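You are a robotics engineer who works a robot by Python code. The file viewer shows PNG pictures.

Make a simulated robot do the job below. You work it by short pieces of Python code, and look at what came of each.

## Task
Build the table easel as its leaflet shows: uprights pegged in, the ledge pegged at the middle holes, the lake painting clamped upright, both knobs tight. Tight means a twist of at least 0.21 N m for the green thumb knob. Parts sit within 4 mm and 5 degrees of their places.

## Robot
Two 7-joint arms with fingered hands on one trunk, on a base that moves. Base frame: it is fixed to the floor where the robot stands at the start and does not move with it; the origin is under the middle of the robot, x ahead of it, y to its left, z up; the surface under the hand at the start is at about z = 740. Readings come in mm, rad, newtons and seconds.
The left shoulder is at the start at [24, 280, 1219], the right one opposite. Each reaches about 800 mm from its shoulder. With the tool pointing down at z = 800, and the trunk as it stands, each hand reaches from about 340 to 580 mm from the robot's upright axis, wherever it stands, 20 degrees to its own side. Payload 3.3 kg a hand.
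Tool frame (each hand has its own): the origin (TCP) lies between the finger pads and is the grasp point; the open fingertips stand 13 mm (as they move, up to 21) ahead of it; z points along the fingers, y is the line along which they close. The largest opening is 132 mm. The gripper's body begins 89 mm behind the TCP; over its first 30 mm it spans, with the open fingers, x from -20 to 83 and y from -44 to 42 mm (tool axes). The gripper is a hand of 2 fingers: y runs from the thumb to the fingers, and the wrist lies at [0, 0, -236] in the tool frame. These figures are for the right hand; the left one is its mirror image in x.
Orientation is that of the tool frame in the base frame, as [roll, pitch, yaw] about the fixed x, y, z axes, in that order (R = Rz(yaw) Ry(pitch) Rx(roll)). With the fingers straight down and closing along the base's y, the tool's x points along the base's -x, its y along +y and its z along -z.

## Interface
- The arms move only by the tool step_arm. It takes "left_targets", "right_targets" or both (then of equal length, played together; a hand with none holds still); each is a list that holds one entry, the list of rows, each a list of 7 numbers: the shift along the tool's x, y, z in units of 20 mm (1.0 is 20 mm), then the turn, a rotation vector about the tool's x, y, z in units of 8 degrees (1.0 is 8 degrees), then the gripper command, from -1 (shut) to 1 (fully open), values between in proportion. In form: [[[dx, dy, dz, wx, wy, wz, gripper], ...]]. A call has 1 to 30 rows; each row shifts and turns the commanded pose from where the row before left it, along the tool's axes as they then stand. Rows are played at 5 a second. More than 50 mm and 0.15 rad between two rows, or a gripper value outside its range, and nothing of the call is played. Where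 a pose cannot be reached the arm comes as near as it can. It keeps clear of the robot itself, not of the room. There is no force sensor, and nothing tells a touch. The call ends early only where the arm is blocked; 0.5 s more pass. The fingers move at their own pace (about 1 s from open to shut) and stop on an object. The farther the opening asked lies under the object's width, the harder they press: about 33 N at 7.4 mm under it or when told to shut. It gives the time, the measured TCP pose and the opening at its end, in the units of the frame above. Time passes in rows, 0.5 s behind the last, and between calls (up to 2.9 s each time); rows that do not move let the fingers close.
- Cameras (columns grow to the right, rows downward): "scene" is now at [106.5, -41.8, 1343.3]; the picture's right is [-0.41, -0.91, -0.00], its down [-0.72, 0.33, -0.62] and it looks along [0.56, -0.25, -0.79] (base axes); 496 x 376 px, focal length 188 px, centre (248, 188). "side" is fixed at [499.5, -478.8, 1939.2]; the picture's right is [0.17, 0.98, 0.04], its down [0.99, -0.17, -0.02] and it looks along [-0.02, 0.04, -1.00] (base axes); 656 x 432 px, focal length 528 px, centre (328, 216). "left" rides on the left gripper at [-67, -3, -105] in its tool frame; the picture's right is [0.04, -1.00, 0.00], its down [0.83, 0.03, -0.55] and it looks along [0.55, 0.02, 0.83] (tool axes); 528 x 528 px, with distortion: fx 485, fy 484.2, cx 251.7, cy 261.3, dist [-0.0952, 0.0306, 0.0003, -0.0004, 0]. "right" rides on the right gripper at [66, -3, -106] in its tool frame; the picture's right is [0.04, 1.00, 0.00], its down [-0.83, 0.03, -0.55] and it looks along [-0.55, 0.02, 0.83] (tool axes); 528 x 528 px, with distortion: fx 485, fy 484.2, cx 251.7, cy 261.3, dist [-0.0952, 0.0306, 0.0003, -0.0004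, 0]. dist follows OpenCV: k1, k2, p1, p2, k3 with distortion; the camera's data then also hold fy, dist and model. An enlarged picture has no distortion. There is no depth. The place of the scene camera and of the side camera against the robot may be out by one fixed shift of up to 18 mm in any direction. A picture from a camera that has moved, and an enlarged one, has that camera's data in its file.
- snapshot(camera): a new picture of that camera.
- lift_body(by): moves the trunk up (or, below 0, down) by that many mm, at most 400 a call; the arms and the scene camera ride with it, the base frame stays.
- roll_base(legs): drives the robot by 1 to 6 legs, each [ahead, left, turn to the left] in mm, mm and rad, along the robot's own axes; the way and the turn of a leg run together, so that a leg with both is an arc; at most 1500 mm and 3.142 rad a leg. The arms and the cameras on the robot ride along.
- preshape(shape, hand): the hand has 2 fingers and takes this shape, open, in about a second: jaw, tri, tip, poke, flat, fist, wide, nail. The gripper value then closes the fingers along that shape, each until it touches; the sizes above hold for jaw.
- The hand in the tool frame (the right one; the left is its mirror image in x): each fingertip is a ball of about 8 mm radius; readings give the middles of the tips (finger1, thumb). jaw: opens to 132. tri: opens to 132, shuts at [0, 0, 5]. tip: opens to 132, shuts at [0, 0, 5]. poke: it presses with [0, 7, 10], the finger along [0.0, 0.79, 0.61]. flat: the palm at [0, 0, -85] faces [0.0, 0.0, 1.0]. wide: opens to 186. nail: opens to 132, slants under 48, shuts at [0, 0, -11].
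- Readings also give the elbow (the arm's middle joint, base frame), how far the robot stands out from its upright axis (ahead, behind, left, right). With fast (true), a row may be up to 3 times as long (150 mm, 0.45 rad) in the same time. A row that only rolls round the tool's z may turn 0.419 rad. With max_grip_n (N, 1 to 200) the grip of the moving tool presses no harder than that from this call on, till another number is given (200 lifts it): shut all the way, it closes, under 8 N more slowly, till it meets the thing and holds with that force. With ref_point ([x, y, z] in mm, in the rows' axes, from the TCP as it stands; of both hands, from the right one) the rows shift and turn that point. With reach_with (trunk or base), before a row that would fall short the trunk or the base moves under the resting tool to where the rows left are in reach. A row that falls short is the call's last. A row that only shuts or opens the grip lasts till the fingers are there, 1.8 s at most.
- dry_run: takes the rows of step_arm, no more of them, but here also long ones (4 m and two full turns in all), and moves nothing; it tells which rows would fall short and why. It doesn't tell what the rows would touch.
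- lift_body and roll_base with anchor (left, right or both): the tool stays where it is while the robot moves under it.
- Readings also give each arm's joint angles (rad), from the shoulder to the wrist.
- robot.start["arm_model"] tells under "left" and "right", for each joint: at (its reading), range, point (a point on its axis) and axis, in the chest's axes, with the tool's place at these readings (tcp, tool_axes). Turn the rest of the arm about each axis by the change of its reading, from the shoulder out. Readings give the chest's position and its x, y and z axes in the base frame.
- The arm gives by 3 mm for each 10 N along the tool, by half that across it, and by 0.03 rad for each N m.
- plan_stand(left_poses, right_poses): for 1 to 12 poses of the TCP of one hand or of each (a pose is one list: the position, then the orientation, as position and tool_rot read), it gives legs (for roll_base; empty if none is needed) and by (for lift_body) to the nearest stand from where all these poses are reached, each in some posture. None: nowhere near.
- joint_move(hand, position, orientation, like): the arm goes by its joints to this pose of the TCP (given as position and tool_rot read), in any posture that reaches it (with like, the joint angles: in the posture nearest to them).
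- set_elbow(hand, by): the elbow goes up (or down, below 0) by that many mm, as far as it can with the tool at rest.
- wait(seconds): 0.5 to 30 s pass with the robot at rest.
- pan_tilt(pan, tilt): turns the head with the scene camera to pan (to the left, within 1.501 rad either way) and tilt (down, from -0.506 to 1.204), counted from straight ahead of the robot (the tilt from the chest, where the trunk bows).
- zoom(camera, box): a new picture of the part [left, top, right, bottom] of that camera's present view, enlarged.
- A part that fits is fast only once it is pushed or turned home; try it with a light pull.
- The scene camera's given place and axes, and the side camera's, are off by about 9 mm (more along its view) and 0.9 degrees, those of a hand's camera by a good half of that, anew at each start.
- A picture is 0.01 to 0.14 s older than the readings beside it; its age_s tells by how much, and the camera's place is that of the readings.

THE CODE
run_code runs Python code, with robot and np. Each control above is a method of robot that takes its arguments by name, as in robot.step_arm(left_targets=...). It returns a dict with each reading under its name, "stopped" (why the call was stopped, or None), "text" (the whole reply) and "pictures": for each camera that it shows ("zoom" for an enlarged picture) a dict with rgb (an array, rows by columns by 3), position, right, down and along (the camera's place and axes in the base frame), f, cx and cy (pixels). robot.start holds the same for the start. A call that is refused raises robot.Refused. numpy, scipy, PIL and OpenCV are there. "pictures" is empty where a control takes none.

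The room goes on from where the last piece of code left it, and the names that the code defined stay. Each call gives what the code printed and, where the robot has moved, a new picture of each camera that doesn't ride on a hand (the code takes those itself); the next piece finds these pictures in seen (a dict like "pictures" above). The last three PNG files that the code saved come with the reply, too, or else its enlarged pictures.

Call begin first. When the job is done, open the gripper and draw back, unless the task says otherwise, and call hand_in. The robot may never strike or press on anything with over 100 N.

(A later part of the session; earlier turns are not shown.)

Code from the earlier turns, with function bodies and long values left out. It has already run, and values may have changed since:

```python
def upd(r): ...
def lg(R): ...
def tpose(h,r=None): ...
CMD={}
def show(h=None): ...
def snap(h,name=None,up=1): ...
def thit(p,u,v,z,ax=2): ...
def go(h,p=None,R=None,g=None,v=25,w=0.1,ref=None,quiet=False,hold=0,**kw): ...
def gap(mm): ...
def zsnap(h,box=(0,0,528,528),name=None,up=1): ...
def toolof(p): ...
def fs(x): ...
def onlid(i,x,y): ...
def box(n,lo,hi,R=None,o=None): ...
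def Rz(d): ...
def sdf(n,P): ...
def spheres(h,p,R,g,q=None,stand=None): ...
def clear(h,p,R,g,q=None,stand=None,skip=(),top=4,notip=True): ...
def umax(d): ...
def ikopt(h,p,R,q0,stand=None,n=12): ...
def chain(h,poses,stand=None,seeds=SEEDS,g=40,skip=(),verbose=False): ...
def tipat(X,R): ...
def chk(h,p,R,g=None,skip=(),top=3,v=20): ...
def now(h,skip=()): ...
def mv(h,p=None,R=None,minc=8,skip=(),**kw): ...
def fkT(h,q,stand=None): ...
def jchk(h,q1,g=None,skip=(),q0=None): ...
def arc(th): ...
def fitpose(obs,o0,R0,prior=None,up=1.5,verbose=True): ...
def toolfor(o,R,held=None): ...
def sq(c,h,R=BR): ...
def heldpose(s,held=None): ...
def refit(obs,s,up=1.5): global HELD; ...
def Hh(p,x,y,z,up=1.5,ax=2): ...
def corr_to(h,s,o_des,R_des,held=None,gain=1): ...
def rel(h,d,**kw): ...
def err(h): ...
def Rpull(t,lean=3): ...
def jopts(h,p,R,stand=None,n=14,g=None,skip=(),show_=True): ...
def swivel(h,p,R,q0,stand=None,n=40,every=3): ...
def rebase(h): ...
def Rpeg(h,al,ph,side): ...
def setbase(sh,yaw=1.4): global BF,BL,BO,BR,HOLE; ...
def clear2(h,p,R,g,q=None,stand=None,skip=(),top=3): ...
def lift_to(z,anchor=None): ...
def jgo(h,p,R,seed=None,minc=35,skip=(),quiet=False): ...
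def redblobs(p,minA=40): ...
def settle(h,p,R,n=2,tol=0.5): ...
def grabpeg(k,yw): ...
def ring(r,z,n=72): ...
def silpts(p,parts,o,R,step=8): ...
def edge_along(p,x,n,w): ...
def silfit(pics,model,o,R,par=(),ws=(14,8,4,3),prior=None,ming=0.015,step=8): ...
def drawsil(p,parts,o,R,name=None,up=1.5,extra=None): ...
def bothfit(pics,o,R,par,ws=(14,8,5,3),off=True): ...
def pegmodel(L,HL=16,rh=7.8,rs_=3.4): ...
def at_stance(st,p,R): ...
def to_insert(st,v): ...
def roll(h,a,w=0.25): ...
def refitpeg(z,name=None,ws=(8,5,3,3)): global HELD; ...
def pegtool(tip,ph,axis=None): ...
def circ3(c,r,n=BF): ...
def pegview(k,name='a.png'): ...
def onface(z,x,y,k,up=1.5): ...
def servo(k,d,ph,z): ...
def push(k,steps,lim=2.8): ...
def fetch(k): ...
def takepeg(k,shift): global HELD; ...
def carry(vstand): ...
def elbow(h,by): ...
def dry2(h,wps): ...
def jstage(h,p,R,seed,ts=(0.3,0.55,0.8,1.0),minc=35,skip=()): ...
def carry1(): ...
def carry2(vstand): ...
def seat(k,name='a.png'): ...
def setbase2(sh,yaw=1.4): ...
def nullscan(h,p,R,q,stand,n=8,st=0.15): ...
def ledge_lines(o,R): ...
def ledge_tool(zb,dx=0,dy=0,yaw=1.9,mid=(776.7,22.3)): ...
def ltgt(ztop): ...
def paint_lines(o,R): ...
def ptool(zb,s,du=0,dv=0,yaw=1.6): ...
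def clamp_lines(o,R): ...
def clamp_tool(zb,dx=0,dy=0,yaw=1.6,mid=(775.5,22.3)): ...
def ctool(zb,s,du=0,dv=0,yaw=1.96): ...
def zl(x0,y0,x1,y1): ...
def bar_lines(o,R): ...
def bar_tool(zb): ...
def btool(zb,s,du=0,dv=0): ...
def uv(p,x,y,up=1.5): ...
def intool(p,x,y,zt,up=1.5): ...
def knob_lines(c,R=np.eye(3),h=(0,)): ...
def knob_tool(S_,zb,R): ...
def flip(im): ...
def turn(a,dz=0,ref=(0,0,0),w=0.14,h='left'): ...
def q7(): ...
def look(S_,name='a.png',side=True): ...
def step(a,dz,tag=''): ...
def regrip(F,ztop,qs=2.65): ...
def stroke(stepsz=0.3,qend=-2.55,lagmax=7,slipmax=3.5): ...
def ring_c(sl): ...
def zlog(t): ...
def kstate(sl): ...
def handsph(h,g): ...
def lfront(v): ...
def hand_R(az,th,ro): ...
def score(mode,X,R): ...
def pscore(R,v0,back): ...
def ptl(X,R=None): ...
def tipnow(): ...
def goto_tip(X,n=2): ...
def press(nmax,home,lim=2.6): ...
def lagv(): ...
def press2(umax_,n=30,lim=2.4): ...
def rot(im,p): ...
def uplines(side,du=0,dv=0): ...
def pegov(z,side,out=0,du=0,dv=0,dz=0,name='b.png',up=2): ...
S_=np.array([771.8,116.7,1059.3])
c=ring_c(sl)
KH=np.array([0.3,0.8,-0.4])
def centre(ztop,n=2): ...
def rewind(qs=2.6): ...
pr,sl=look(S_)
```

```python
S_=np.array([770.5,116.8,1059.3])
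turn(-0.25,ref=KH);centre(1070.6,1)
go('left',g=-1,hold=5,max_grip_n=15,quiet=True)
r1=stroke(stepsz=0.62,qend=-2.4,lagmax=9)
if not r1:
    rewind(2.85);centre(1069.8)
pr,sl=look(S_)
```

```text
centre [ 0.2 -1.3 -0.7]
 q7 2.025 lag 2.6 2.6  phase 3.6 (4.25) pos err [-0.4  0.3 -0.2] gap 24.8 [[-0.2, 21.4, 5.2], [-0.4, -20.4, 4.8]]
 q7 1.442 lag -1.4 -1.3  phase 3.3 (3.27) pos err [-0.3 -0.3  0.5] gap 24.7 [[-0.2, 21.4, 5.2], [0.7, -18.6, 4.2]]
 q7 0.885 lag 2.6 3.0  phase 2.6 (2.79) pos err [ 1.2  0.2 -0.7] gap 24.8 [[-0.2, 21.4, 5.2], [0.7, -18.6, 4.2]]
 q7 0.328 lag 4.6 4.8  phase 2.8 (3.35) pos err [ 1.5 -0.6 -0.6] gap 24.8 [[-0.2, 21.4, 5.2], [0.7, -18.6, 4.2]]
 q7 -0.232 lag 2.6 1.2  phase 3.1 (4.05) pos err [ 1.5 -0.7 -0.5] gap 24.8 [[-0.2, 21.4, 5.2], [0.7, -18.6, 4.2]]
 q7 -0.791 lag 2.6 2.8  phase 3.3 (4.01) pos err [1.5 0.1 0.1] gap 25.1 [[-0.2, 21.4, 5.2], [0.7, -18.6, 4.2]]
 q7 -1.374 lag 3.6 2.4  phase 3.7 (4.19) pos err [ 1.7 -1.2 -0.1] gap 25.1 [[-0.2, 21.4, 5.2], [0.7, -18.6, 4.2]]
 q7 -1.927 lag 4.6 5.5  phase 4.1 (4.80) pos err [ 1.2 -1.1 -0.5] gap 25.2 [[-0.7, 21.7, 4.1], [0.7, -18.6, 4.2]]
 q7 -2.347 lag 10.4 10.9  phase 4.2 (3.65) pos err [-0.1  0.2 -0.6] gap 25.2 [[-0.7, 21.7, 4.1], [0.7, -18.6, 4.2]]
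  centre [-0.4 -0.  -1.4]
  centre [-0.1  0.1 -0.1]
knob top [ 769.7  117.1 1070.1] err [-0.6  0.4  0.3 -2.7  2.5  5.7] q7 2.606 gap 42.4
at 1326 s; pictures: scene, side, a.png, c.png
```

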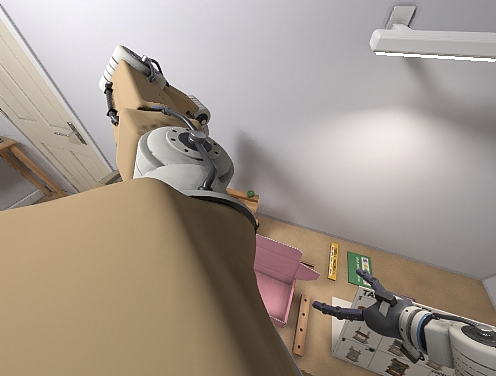

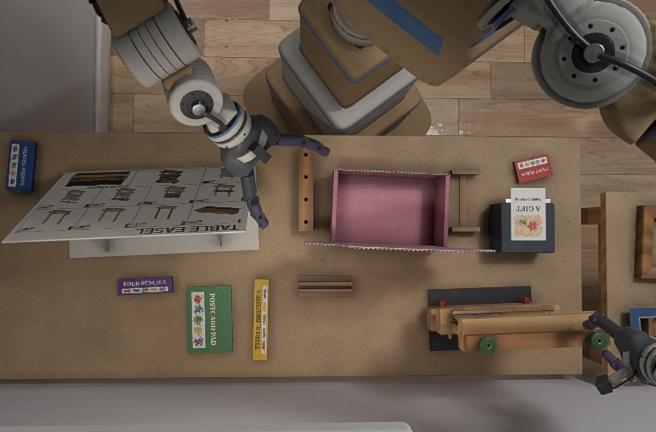

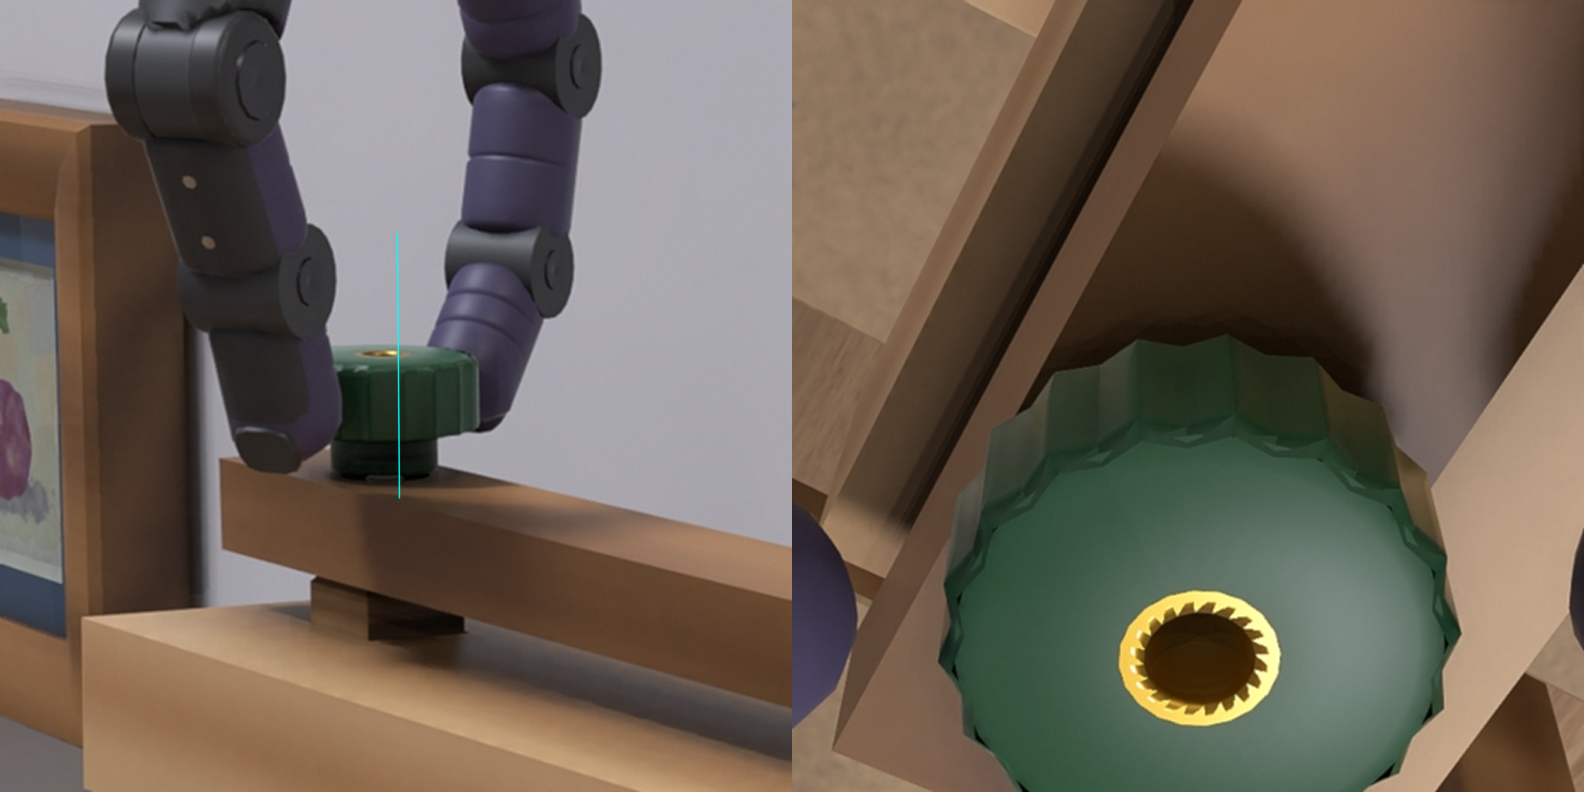

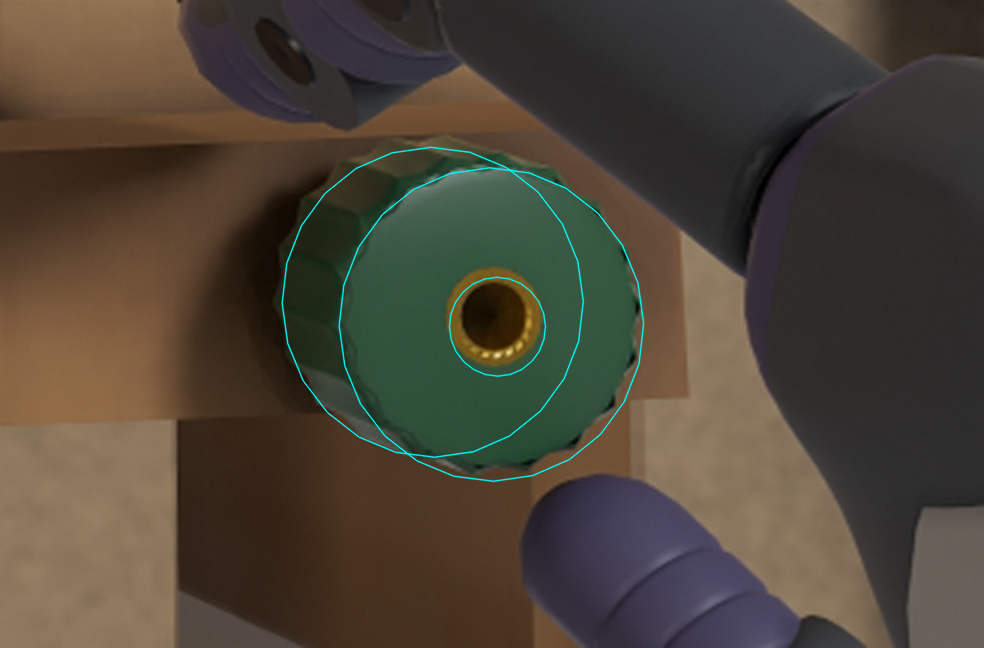

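```python
S_=np.array([769.7,116.8,1059.3])
go('left',g=-1,hold=5,max_grip_n=16,quiet=True)
r1=stroke(stepsz=0.45,qend=-2.4,lagmax=9)
if not r1:
    rewind(2.85);centre(1069.0)
pr,sl=look(S_)
```

```text
q7 2.201 lag 4.7 5.5  phase -9.0 (5.14) pos err [ 0.6 -1.   0.8] gap 25.1 [[0.6, 20.4, 5.9], [-0.8, -19.1, 3.8]]
 q7 1.799 lag 6.7 6.8  phase -9.3 (4.54) pos err [ 0.9 -0.5  0.2] gap 25.1 [[0.6, 20.4, 5.9], [-0.8, -19.1, 3.8]]
 q7 1.370 lag 5.7 6.2  phase -9.3 (3.82) pos err [ 0.4 -0.6  0.1] gap 25.1 [[0.6, 20.4, 5.9], [-0.8, -19.1, 3.8]]
 q7 0.958 lag 2.7 2.8  phase -9.9 (3.50) pos err [ 0.4  0.  -0.5] gap 25.1 [[0.1, 20.5, 5.1], [-0.8, -19.1, 3.8]]
 q7 0.559 lag 8.7 8.5  phase -10.0 (3.17) pos err [1.5 0.8 1.4] gap 25.1 [[-0.1, 20.2, 4.8], [-0.8, -19.1, 3.8]]
 q7 0.147 lag 4.7 4.1  phase 9.9 (3.56) pos err [1.6 0.6 1.5] gap 25.1 [[-0.1, 20.2, 4.8], [-0.8, -19.1, 3.8]]
 q7 -0.258 lag 4.7 5.7  phase -10.0 (4.01) pos err [ 1.8 -0.   0.9] gap 25.1 [[-0.1, 20.2, 4.8], [-0.8, -19.1, 3.8]]
 q7 -0.668 lag 0.7 0.3  phase -9.8 (3.82) pos err [ 1.2 -0.2  0.9] gap 25.1 [[-0.1, 20.2, 4.8], [-0.8, -19.1, 3.8]]
 q7 -1.072 lag 1.7 1.1  phase -9.7 (4.30) pos err [-0.2 -0.3  0.6] gap 25.1 [[-0.1, 20.2, 4.8], [-0.8, -19.1, 3.8]]
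 q7 -1.475 lag 3.7 3.2  phase -9.4 (4.59) pos err [ 1.  -0.4  0.4] gap 24.8 [[-0.1, 20.2, 4.8], [-0.8, -19.1, 3.8]]
 q7 -1.878 lag 3.7 3.3  phase -9.2 (4.46) pos err [ 0.9 -0.7  0.5] gap 24.8 [[-0.1, 20.2, 4.8], [-0.8, -19.1, 3.8]]
 q7 -2.304 lag 2.5 2.8  phase -9.2 (3.77) pos err [ 0.9 -0.6  0.4] gap 24.8 [[-0.1, 20.2, 4.8], [-0.8, -19.1, 3.8]]
  centre [-0.3 -0.6 -1.3]
  centre [-0.3 -0.2 -1. ]
knob top [ 769.   115.6 1068.7] err [-1.5  1.   1.7 -4.4  1.5  0.1] q7 2.623 gap 42.3
at 1354 s; pictures: scene, side, a.png, c.png
```

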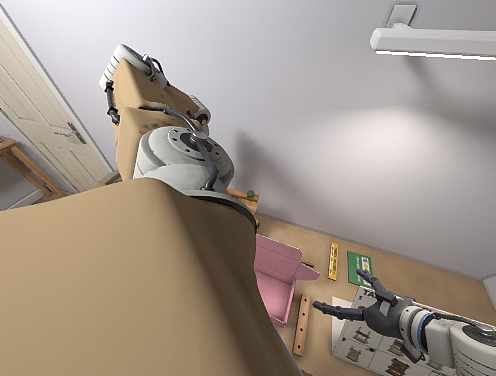

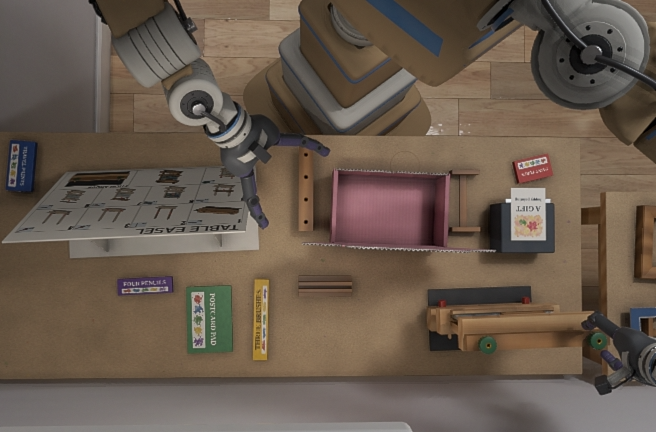

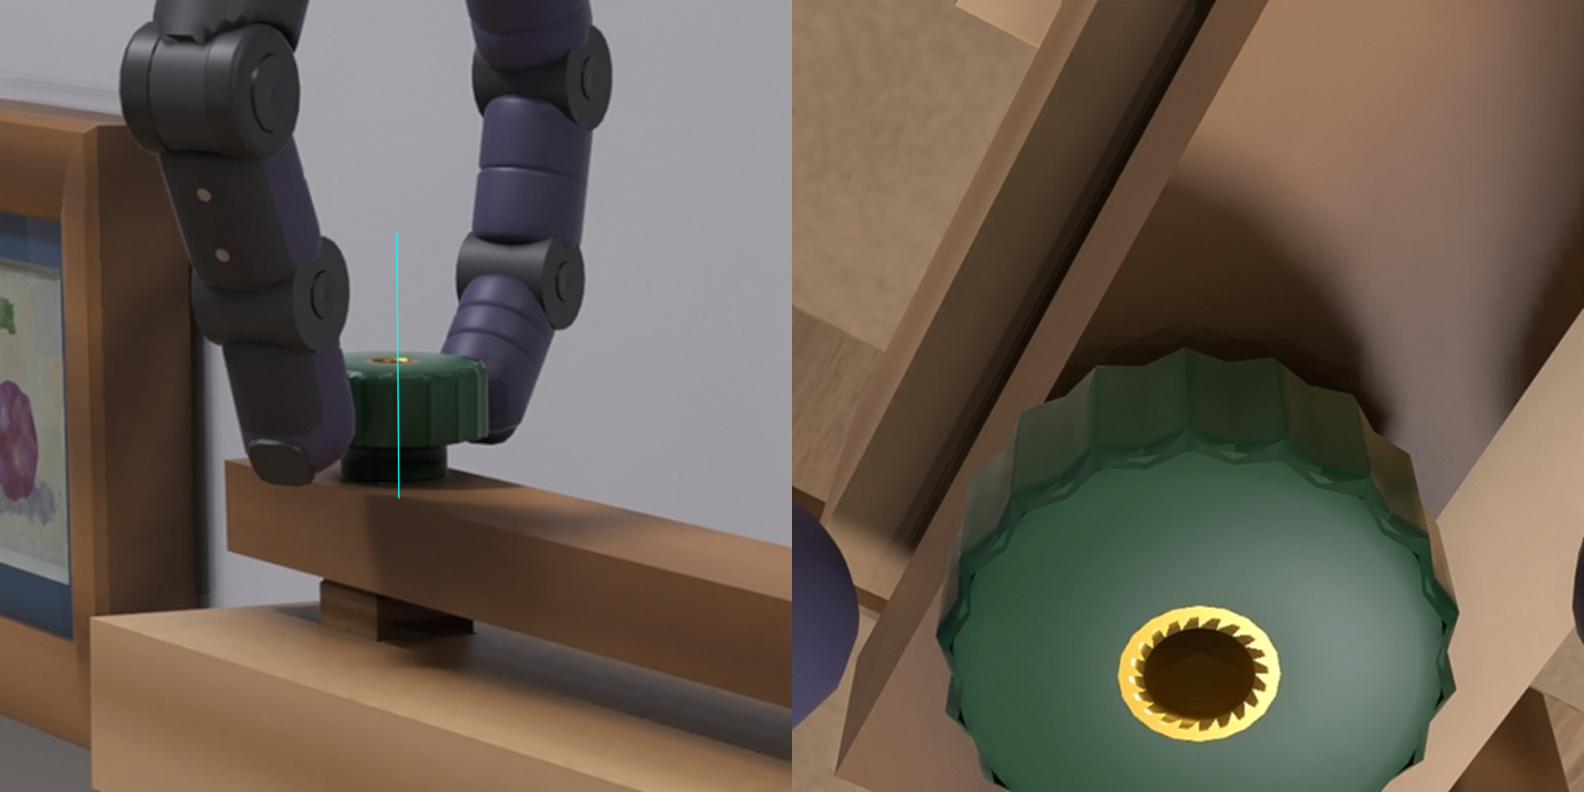

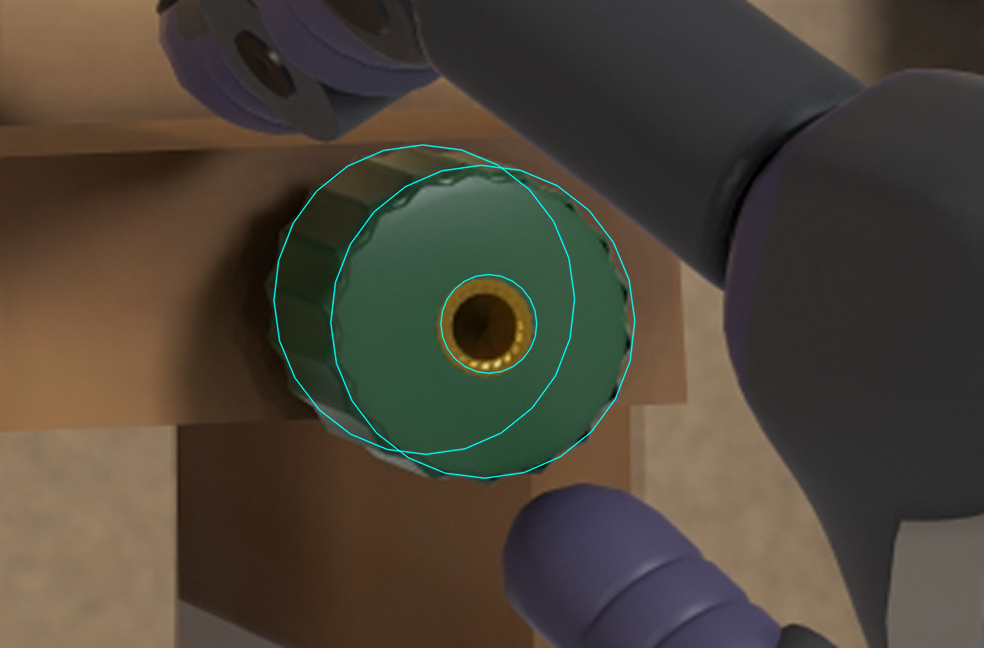

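```python
centre(1069.0,1)
go('left',g=-1,hold=5,max_grip_n=18,quiet=True)
sl=zlog('held');c=ring_c(sl);print(intool(sl,c[0],c[1],-0.4,up=1))
r1=stroke(stepsz=0.25,qend=-2.4,lagmax=8,slipmax=2.5)
pr,sl=look(S_);c=ring_c(sl);print(intool(sl,c[0],c[1],-0.4,up=1))
```

```text
centre [-0.7  1.   0.4]
held cmd z 1066.8  read z 1069.1 1068.8 ring px [272.5 434.1] gap 25.9
[ 0.02  0.59 -0.4 ]
 q7 2.400 lag 4.1 5.0  phase 2.8 (4.59) pos err [-0.1  0.5  1.1] gap 25.9 [[0.0, 19.6, 3.8], [-0.4, -19.4, 3.8]]
 q7 2.173 lag 0.1 0.6  phase 2.8 (4.66) pos err [0.4 0.2 1.1] gap 25.9 [[0.0, 19.6, 3.8], [-0.4, -19.4, 3.8]]
 q7 1.929 lag 2.1 2.0  phase 2.9 (5.10) pos err [-0.1 -0.3  1.1] gap 25.9 [[0.0, 19.6, 3.8], [-0.4, -19.4, 3.8]]
 q7 1.707 lag 7.1 5.6  phase 3.3 (4.08) pos err [-0.1  0.1  1.1] gap 25.9 [[0.0, 19.6, 3.8], [-0.4, -19.4, 3.8]]
 q7 1.484 lag 6.1 6.3  phase 2.6 (3.47) pos err [-0.4 -0.4  1.1] gap 25.9 [[0.0, 19.6, 3.8], [-0.4, -19.4, 3.8]]
 q7 1.257 lag 6.1 6.4  phase 2.5 (3.49) pos err [ 1.7 -0.9  1.3] gap 25.9 [[0.0, 19.6, 3.8], [-0.4, -19.4, 3.8]]
 q7 1.028 lag 4.1 3.1  phase 2.3 (2.77) pos err [ 1.7 -0.7  1.9] gap 25.1 [[0.0, 19.7, 4.8], [-0.4, -19.4, 3.8]]
 q7 0.805 lag 2.1 2.4  phase 2.4 (2.75) pos err [0.8 0.  1.1] gap 25.1 [[0.0, 19.7, 4.8], [-0.4, -19.4, 3.8]]
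 q7 0.576 lag 4.1 3.9  phase 2.2 (2.78) pos err [1.9 1.2 2.5] gap 24.8 [[0.0, 19.7, 4.8], [-0.4, -19.4, 3.8]]
 q7 0.354 lag 3.1 3.8  phase 2.4 (3.54) pos err [ 1.6 -0.1  2. ] gap 24.8 [[0.0, 19.7, 4.8], [-0.4, -19.4, 3.8]]
 q7 0.129 lag 4.1 6.1  phase 2.4 (3.85) pos err [ 1.4 -0.1  2.1] gap 24.7 [[0.0, 19.7, 4.8], [-0.4, -19.4, 3.8]]
 q7 -0.101 lag 3.1 3.1  phase 2.9 (3.98) pos err [ 0.9 -0.2  2. ] gap 24.7 [[0.0, 19.7, 4.8], [-0.4, -19.4, 3.8]]
 q7 -0.349 lag 3.1 3.2  phase 3.5 (4.44) pos err [1.  0.1 1.7] gap 24.8 [[0.0, 19.7, 4.8], [-0.4, -19.4, 3.8]]
 q7 -0.571 lag 9.1 9.6  phase 4.1 (4.26) pos err [ 0.2 -0.9  1.7] gap 24.7 [[0.0, 19.7, 4.8], [-0.4, -19.4, 3.8]]
 q7 -0.794 lag 10.1 9.4  phase 5.3 (4.37) pos err [ 2.2 -0.   1.4] gap 24.8 [[0.0, 19.7, 4.8], [-0.4, -19.4, 3.8]]
 q7 -1.021 lag 8.1 7.6  phase 5.9 (4.43) pos err [ 1.7 -0.2  1.2] gap 24.8 [[0.0, 19.7, 4.8], [-0.4, -19.4, 3.8]]
 q7 -1.244 lag 8.1 7.4  phase 6.9 (3.80) pos err [-0.8 -0.2  2.3] gap 24.7 [[0.0, 19.7, 4.8], [-0.4, -19.4, 3.8]]
 q7 -1.470 lag 8.1 8.3  phase 8.3 (4.66) pos err [-0.4  0.   2.4] gap 24.8 [[0.0, 19.7, 4.8], [-0.4, -19.4, 3.8]]
resistance: lag 0.3347782663750003 slip 2.7087570849518077
knob top [ 769.3  116.1 1068.8] err [-0.4  0.   2.4 -2.5  1.7  8.1] q7 -1.47 gap 24.8
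[ 0.07  0.88 -0.4 ]
at 1371 s; pictures: scene, side, a.png, c.png
```

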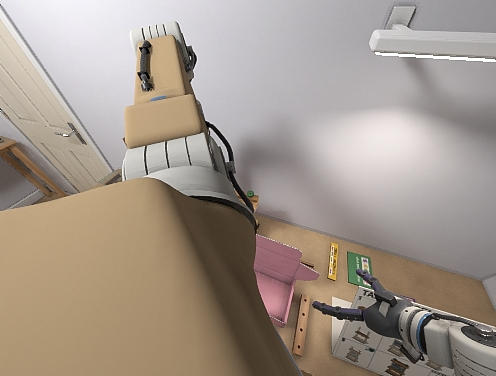

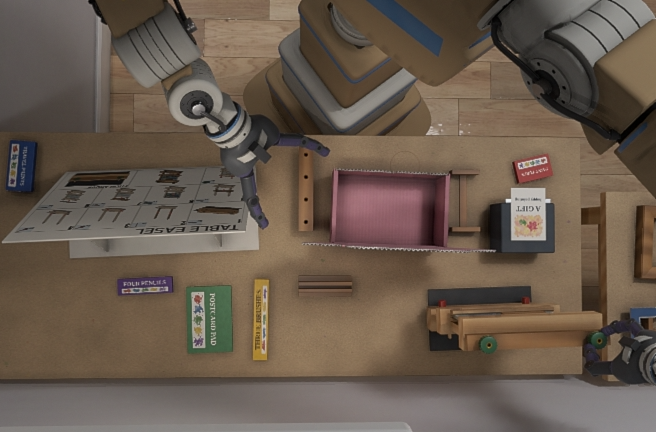

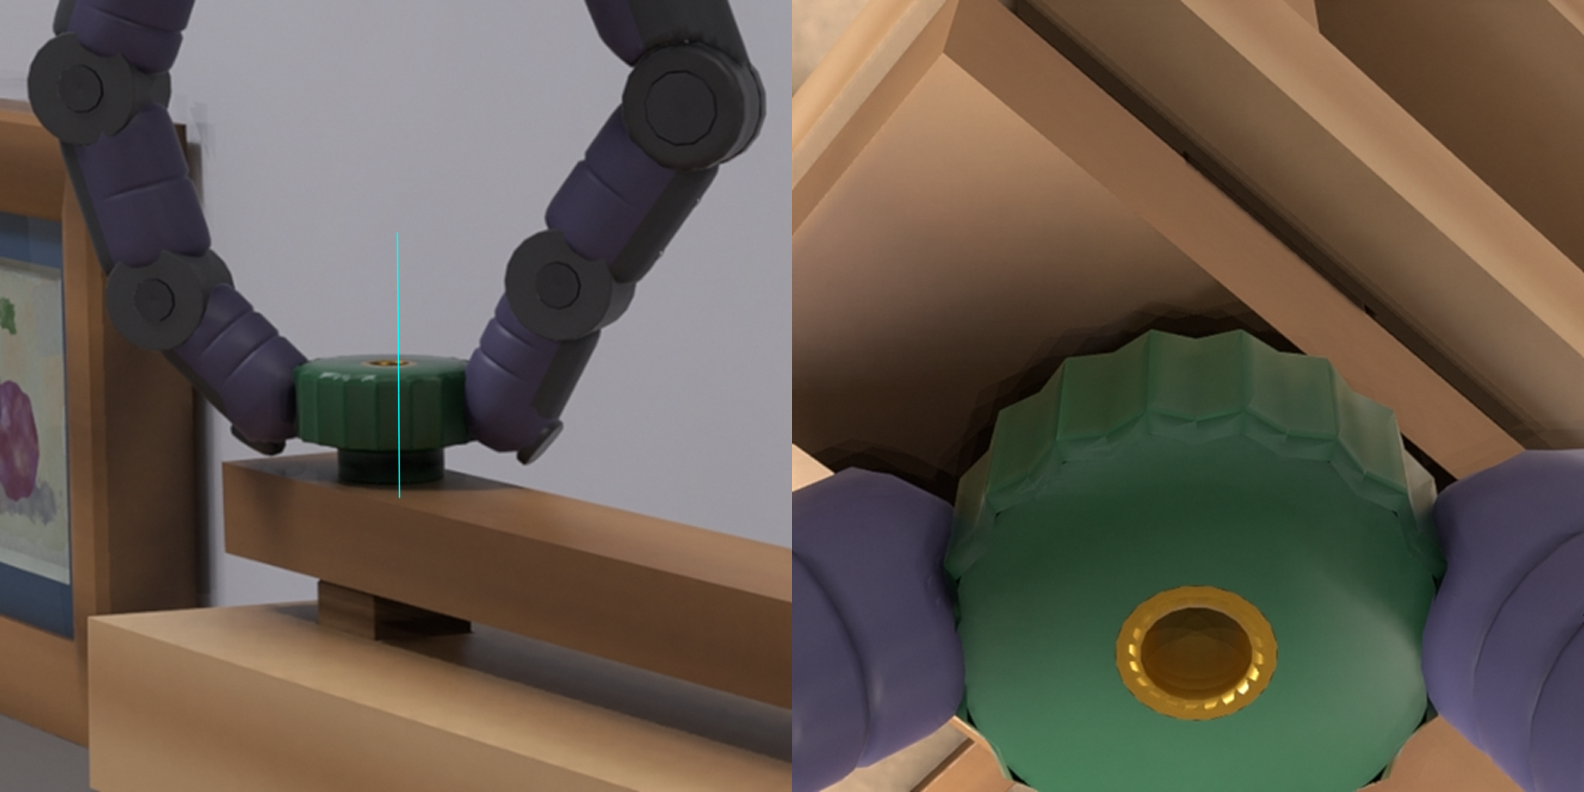

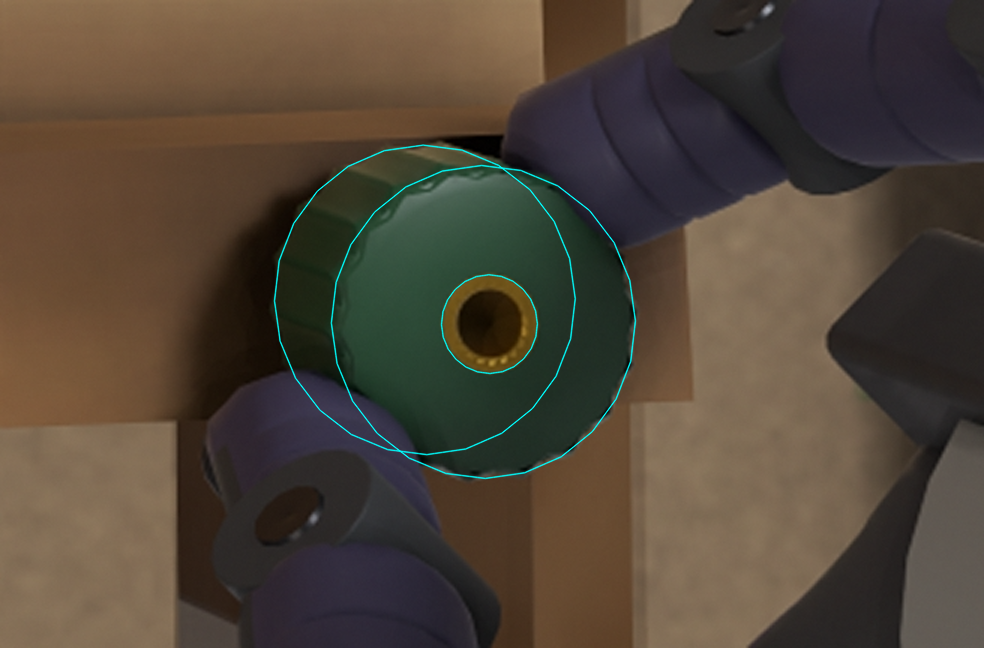

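```python
def lagm(n=3):
    L=[];Q=[]
    for k in range(n):
        upd(robot.wait(seconds=0.5));s=snap('left');tp,tR=toolof(s);L.append(((err('left')[5]+lg(tR@CMD['left'][1].T)[2]*1000)/2));Q.append(q7())
    return np.round(L,1),Q
print('loaded',lagm())
go('left',g=gap(42),hold=3,quiet=True)
print('released',lagm())
turn(-(1.3-q7()),ref=KH);centre(1068.6)
pr,sl=look(S_)
```

```text
loaded (array([10.1, 10.2, 10.2]), [-1.468, -1.468, -1.468])
released (array([5. , 5. , 5.1]), [-1.475, -1.475, -1.475])
  centre [ 0.1  1.4 -0. ]
  centre [0.  1.2 0.6]
knob top [ 770.8  115.9 1068.8] err [ 1.7 -1.9  2.7 -2.3  1.2  3.1] q7 1.042 gap 43.7
at 1381 s; pictures: scene, side, a.png, c.png
```

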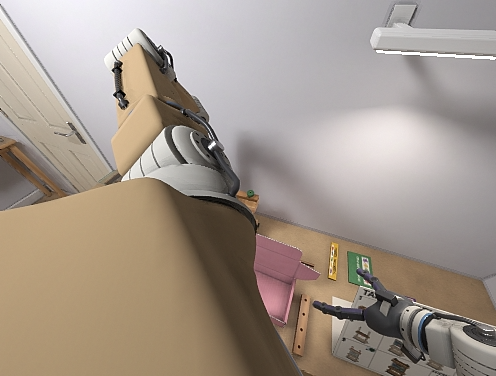

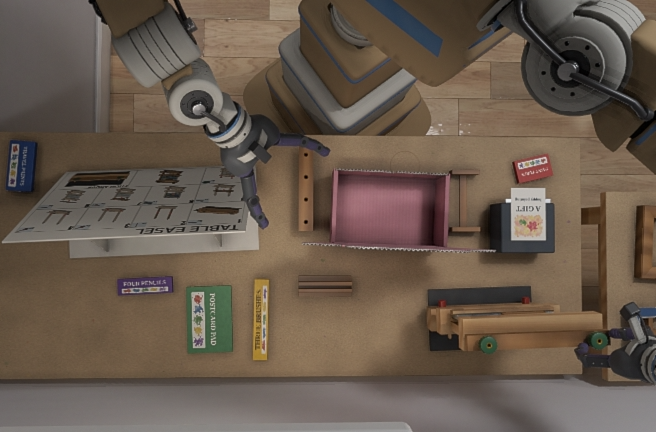

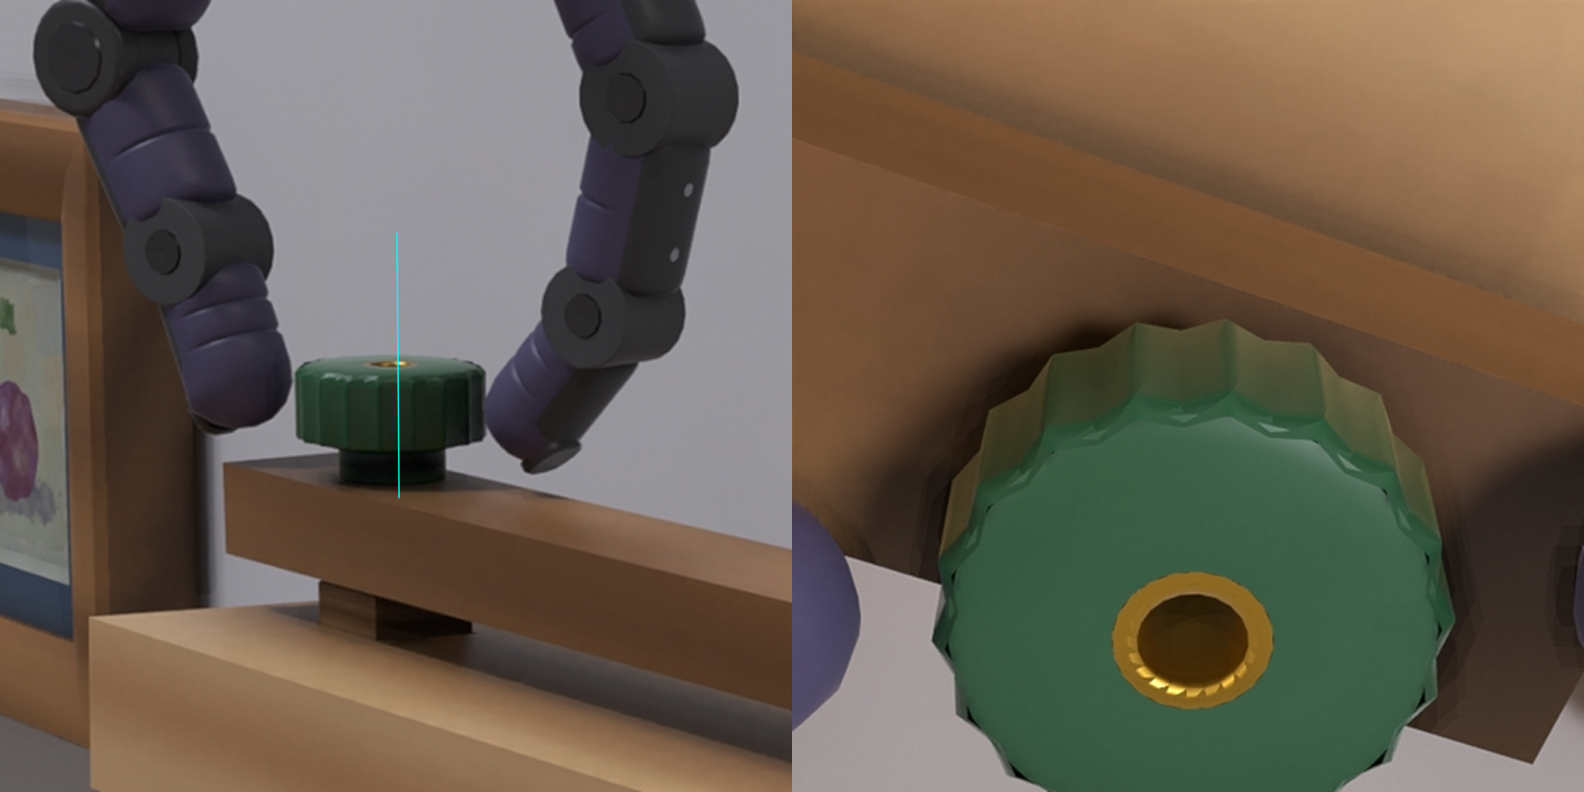

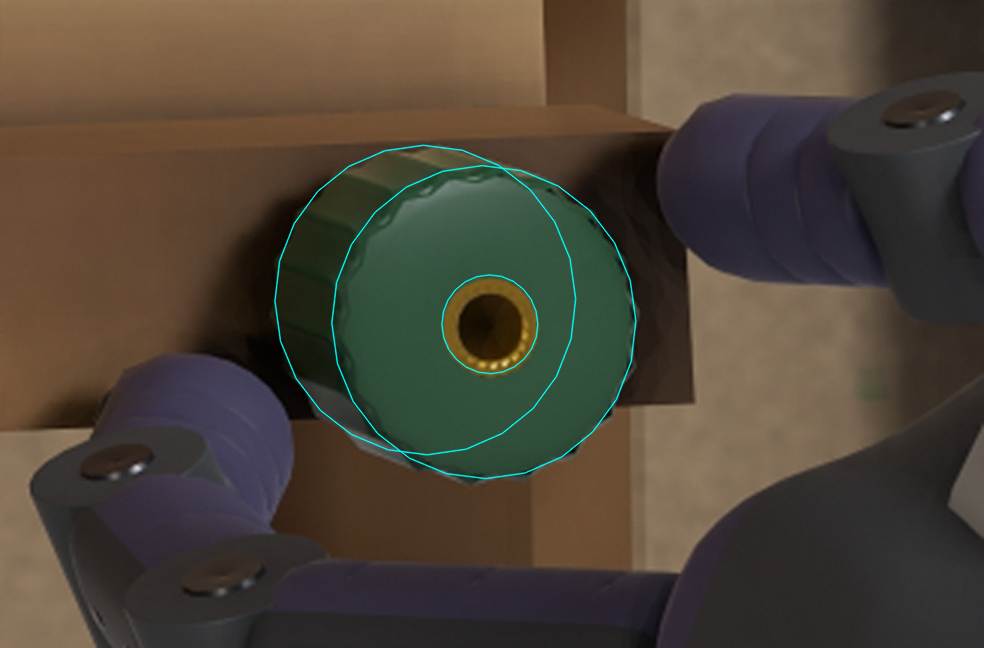

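```python
centre(1068.4,3)
print('free',lagm(2))
go('left',g=-1,hold=5,max_grip_n=24,quiet=True)
sl=zlog('held');c=ring_c(sl);k0=intool(sl,c[0],c[1],-0.4,up=1);print(k0,kstate(sl))
for k in range(6):
    sl,lag,ph=step(0.12,0.0);c=ring_c(sl);kc=intool(sl,c[0],c[1],-0.4,up=1);print('    ',kc)
    if abs(kc[0]-k0[0])>1.2: print('rolling out');break
print('loaded',lagm(2))
pr,sl=look(S_)
```

```text
centre [-0.9 -0.7 -0.8]
  centre [ 0.9 -0.1  0.1]
  centre [-0.2  0.2 -0. ]
free (array([3.1, 3.1]), [1.044, 1.044])
held cmd z 1066.0  read z 1068.7 1068.2 ring px [273.  437.8] gap 25.0
[ 0.39  0.55 -0.4 ] (np.float64(-9.135474771667315), np.float64(3.1668385151362863))
 q7 0.937 lag 7.1 7.1  phase -4.0 (2.78) pos err [ 1.8 -1.5  0.2] gap 25.0 [[-0.1, 19.2, 4.9], [-0.5, -18.1, 4.1]]
     [ 0.43  0.61 -0.4 ]
 q7 0.836 lag 14.1 13.8  phase -3.4 (2.97) pos err [ 2.1 -1.4  0.2] gap 25.0 [[-0.1, 19.2, 4.9], [-0.5, -18.1, 4.1]]
     [ 0.46  0.62 -0.4 ]
 q7 0.735 lag 16.1 16.0  phase -3.1 (3.13) pos err [ 2.  -1.4  0.2] gap 25.2 [[-0.1, 19.2, 4.9], [-0.5, -18.1, 4.1]]
     [ 0.5   0.62 -0.4 ]
 q7 0.620 lag 10.1 10.4  phase -2.6 (3.26) pos err [ 2.  -1.6  0.2] gap 25.2 [[-0.1, 19.2, 4.9], [-0.5, -18.1, 4.1]]
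     [ 0.51  0.63 -0.4 ]
 q7 0.515 lag 15.1 16.5  phase -2.0 (3.46) pos err [ 2.1 -1.3  1.2] gap 25.2 [[-0.1, 19.2, 4.9], [-0.5, -18.1, 4.1]]
     [ 0.54  0.67 -0.4 ]
 q7 0.407 lag 10.1 10.7  phase -1.4 (3.93) pos err [ 1.7 -1.4  1. ] gap 25.2 [[-0.1, 19.2, 4.9], [-0.5, -18.1, 4.1]]
     [ 0.72  0.64 -0.4 ]
loaded (array([12.3, 12.4]), [0.408, 0.408])
knob top [ 770.8  116.5 1068.1] err [ 1.9 -1.4  1.1 -4.3 -4.9 12.1] q7 0.408 gap 25.2
at 1389 s; pictures: scene, side, a.png, c.png
```

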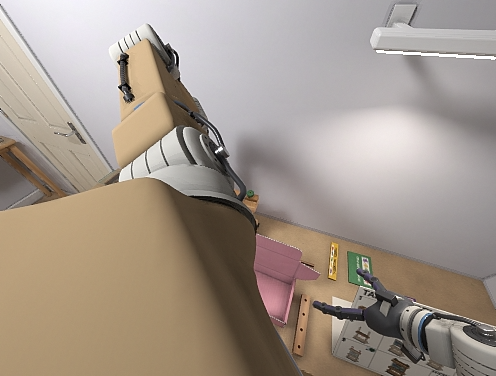

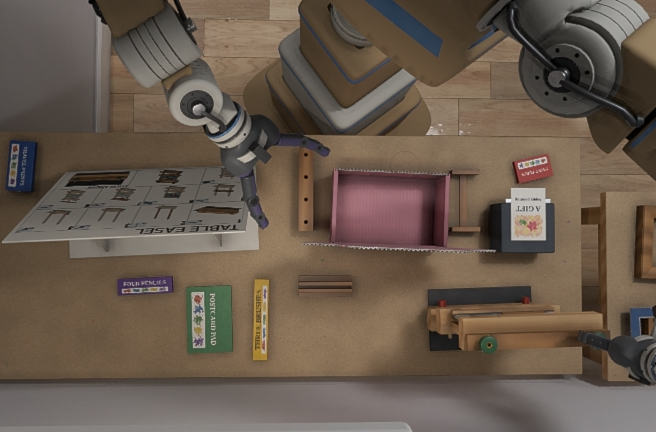

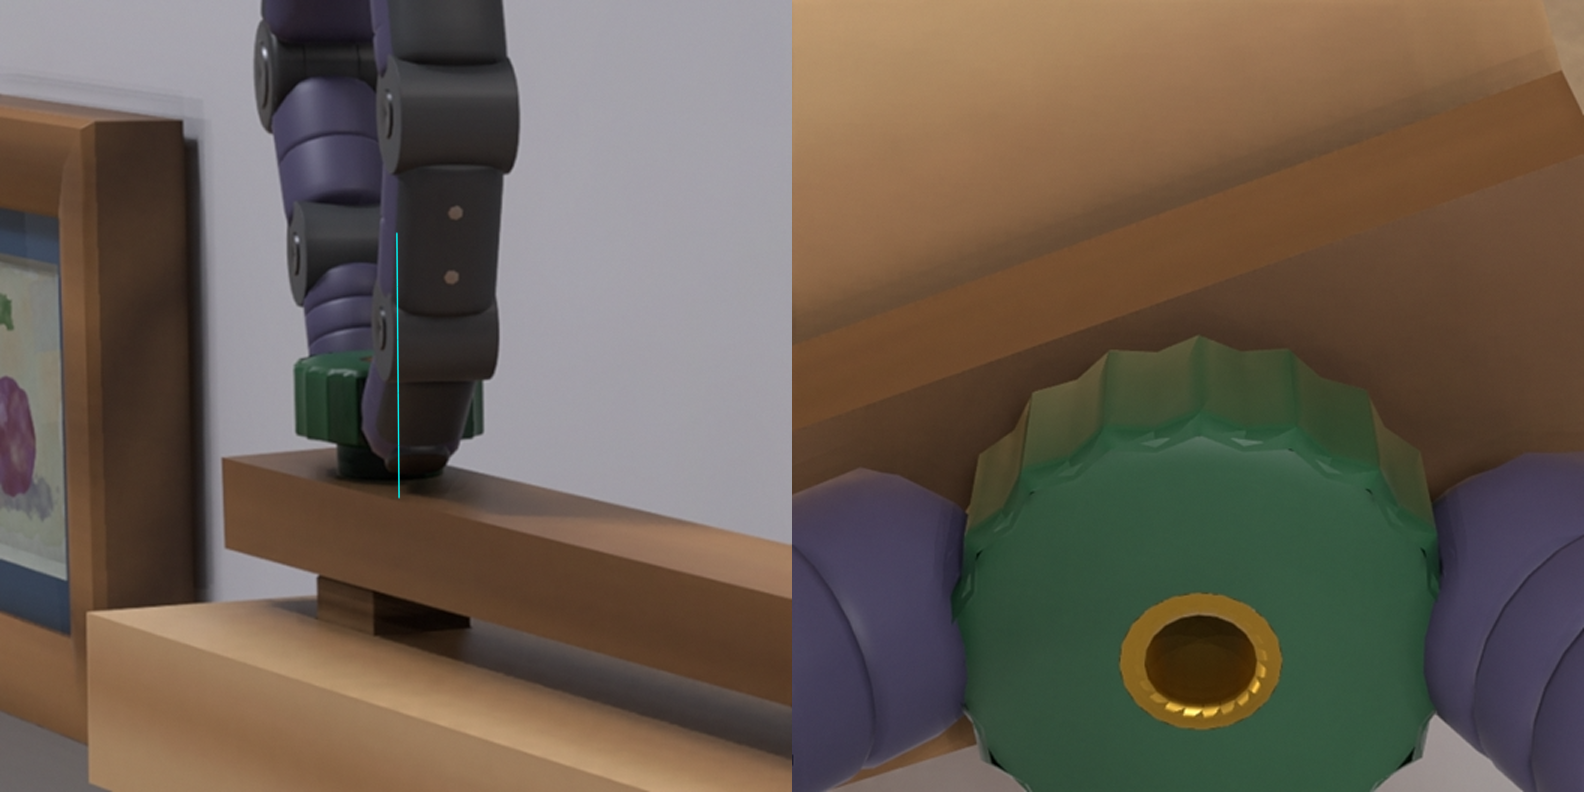

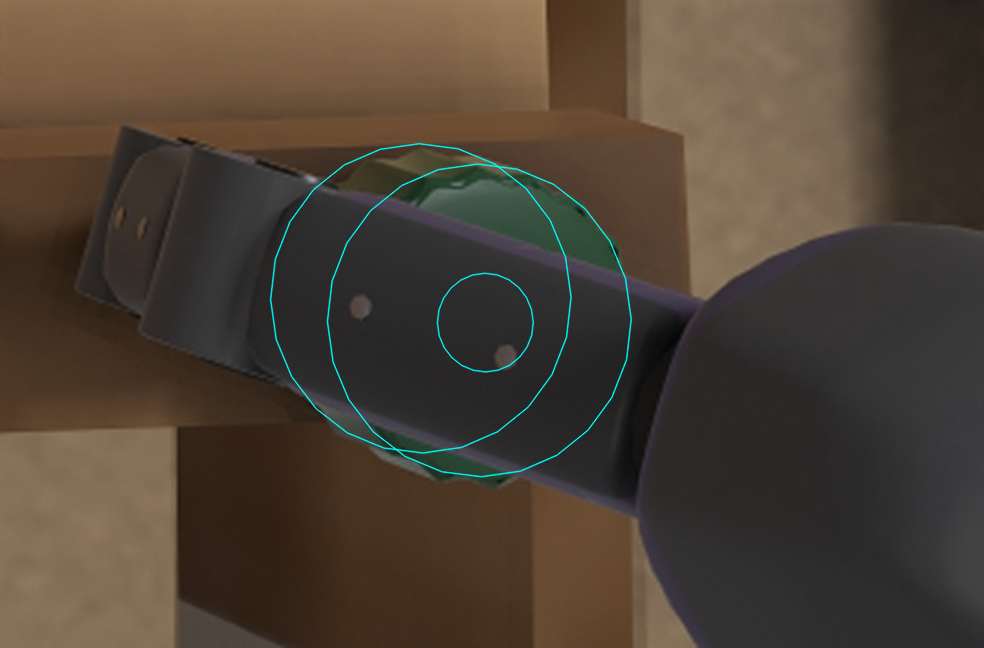

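```python
for k in range(2):
    sl,lag,ph=step(0.11,0.0);c=ring_c(sl);kc=intool(sl,c[0],c[1],-0.4,up=1);print('    ',kc)
    if abs(kc[0]-k0[0])>1.0: print('rolling out');break
print('loaded',lagm(2))
go('left',g=gap(42),hold=3,quiet=True)
print('released',lagm(2))
pr,sl=look(S_);print(kstate(sl))
```

```text
q7 0.311 lag 17.1 16.7  phase 1.4 (3.96) pos err [ 1.5 -1.3  1.2] gap 25.2 [[-0.1, 19.2, 4.9], [-0.5, -18.1, 4.1]]
     [ 1.05  0.6  -0.4 ]
 q7 0.208 lag 13.1 13.5  phase 7.9 (4.46) pos err [ 0.7 -0.   1.6] gap 24.6 [[0.6, 19.3, 4.7], [-0.5, -18.1, 4.1]]
     [ 4.65  0.07 -0.4 ]
rolling out
loaded (array([11.1, 11.1]), [0.206, 0.206])
released (array([9.8, 9.8]), [0.204, 0.204])
knob top [ 769.3  116.8 1069.1] err [ 0.3 -0.4  3.  -5.5 -0.3 10.1] q7 0.204 gap 43.3
(np.float64(8.452229665111963), np.float64(3.394999943809526))
at 1394 s; pictures: scene, side, a.png, c.png
```

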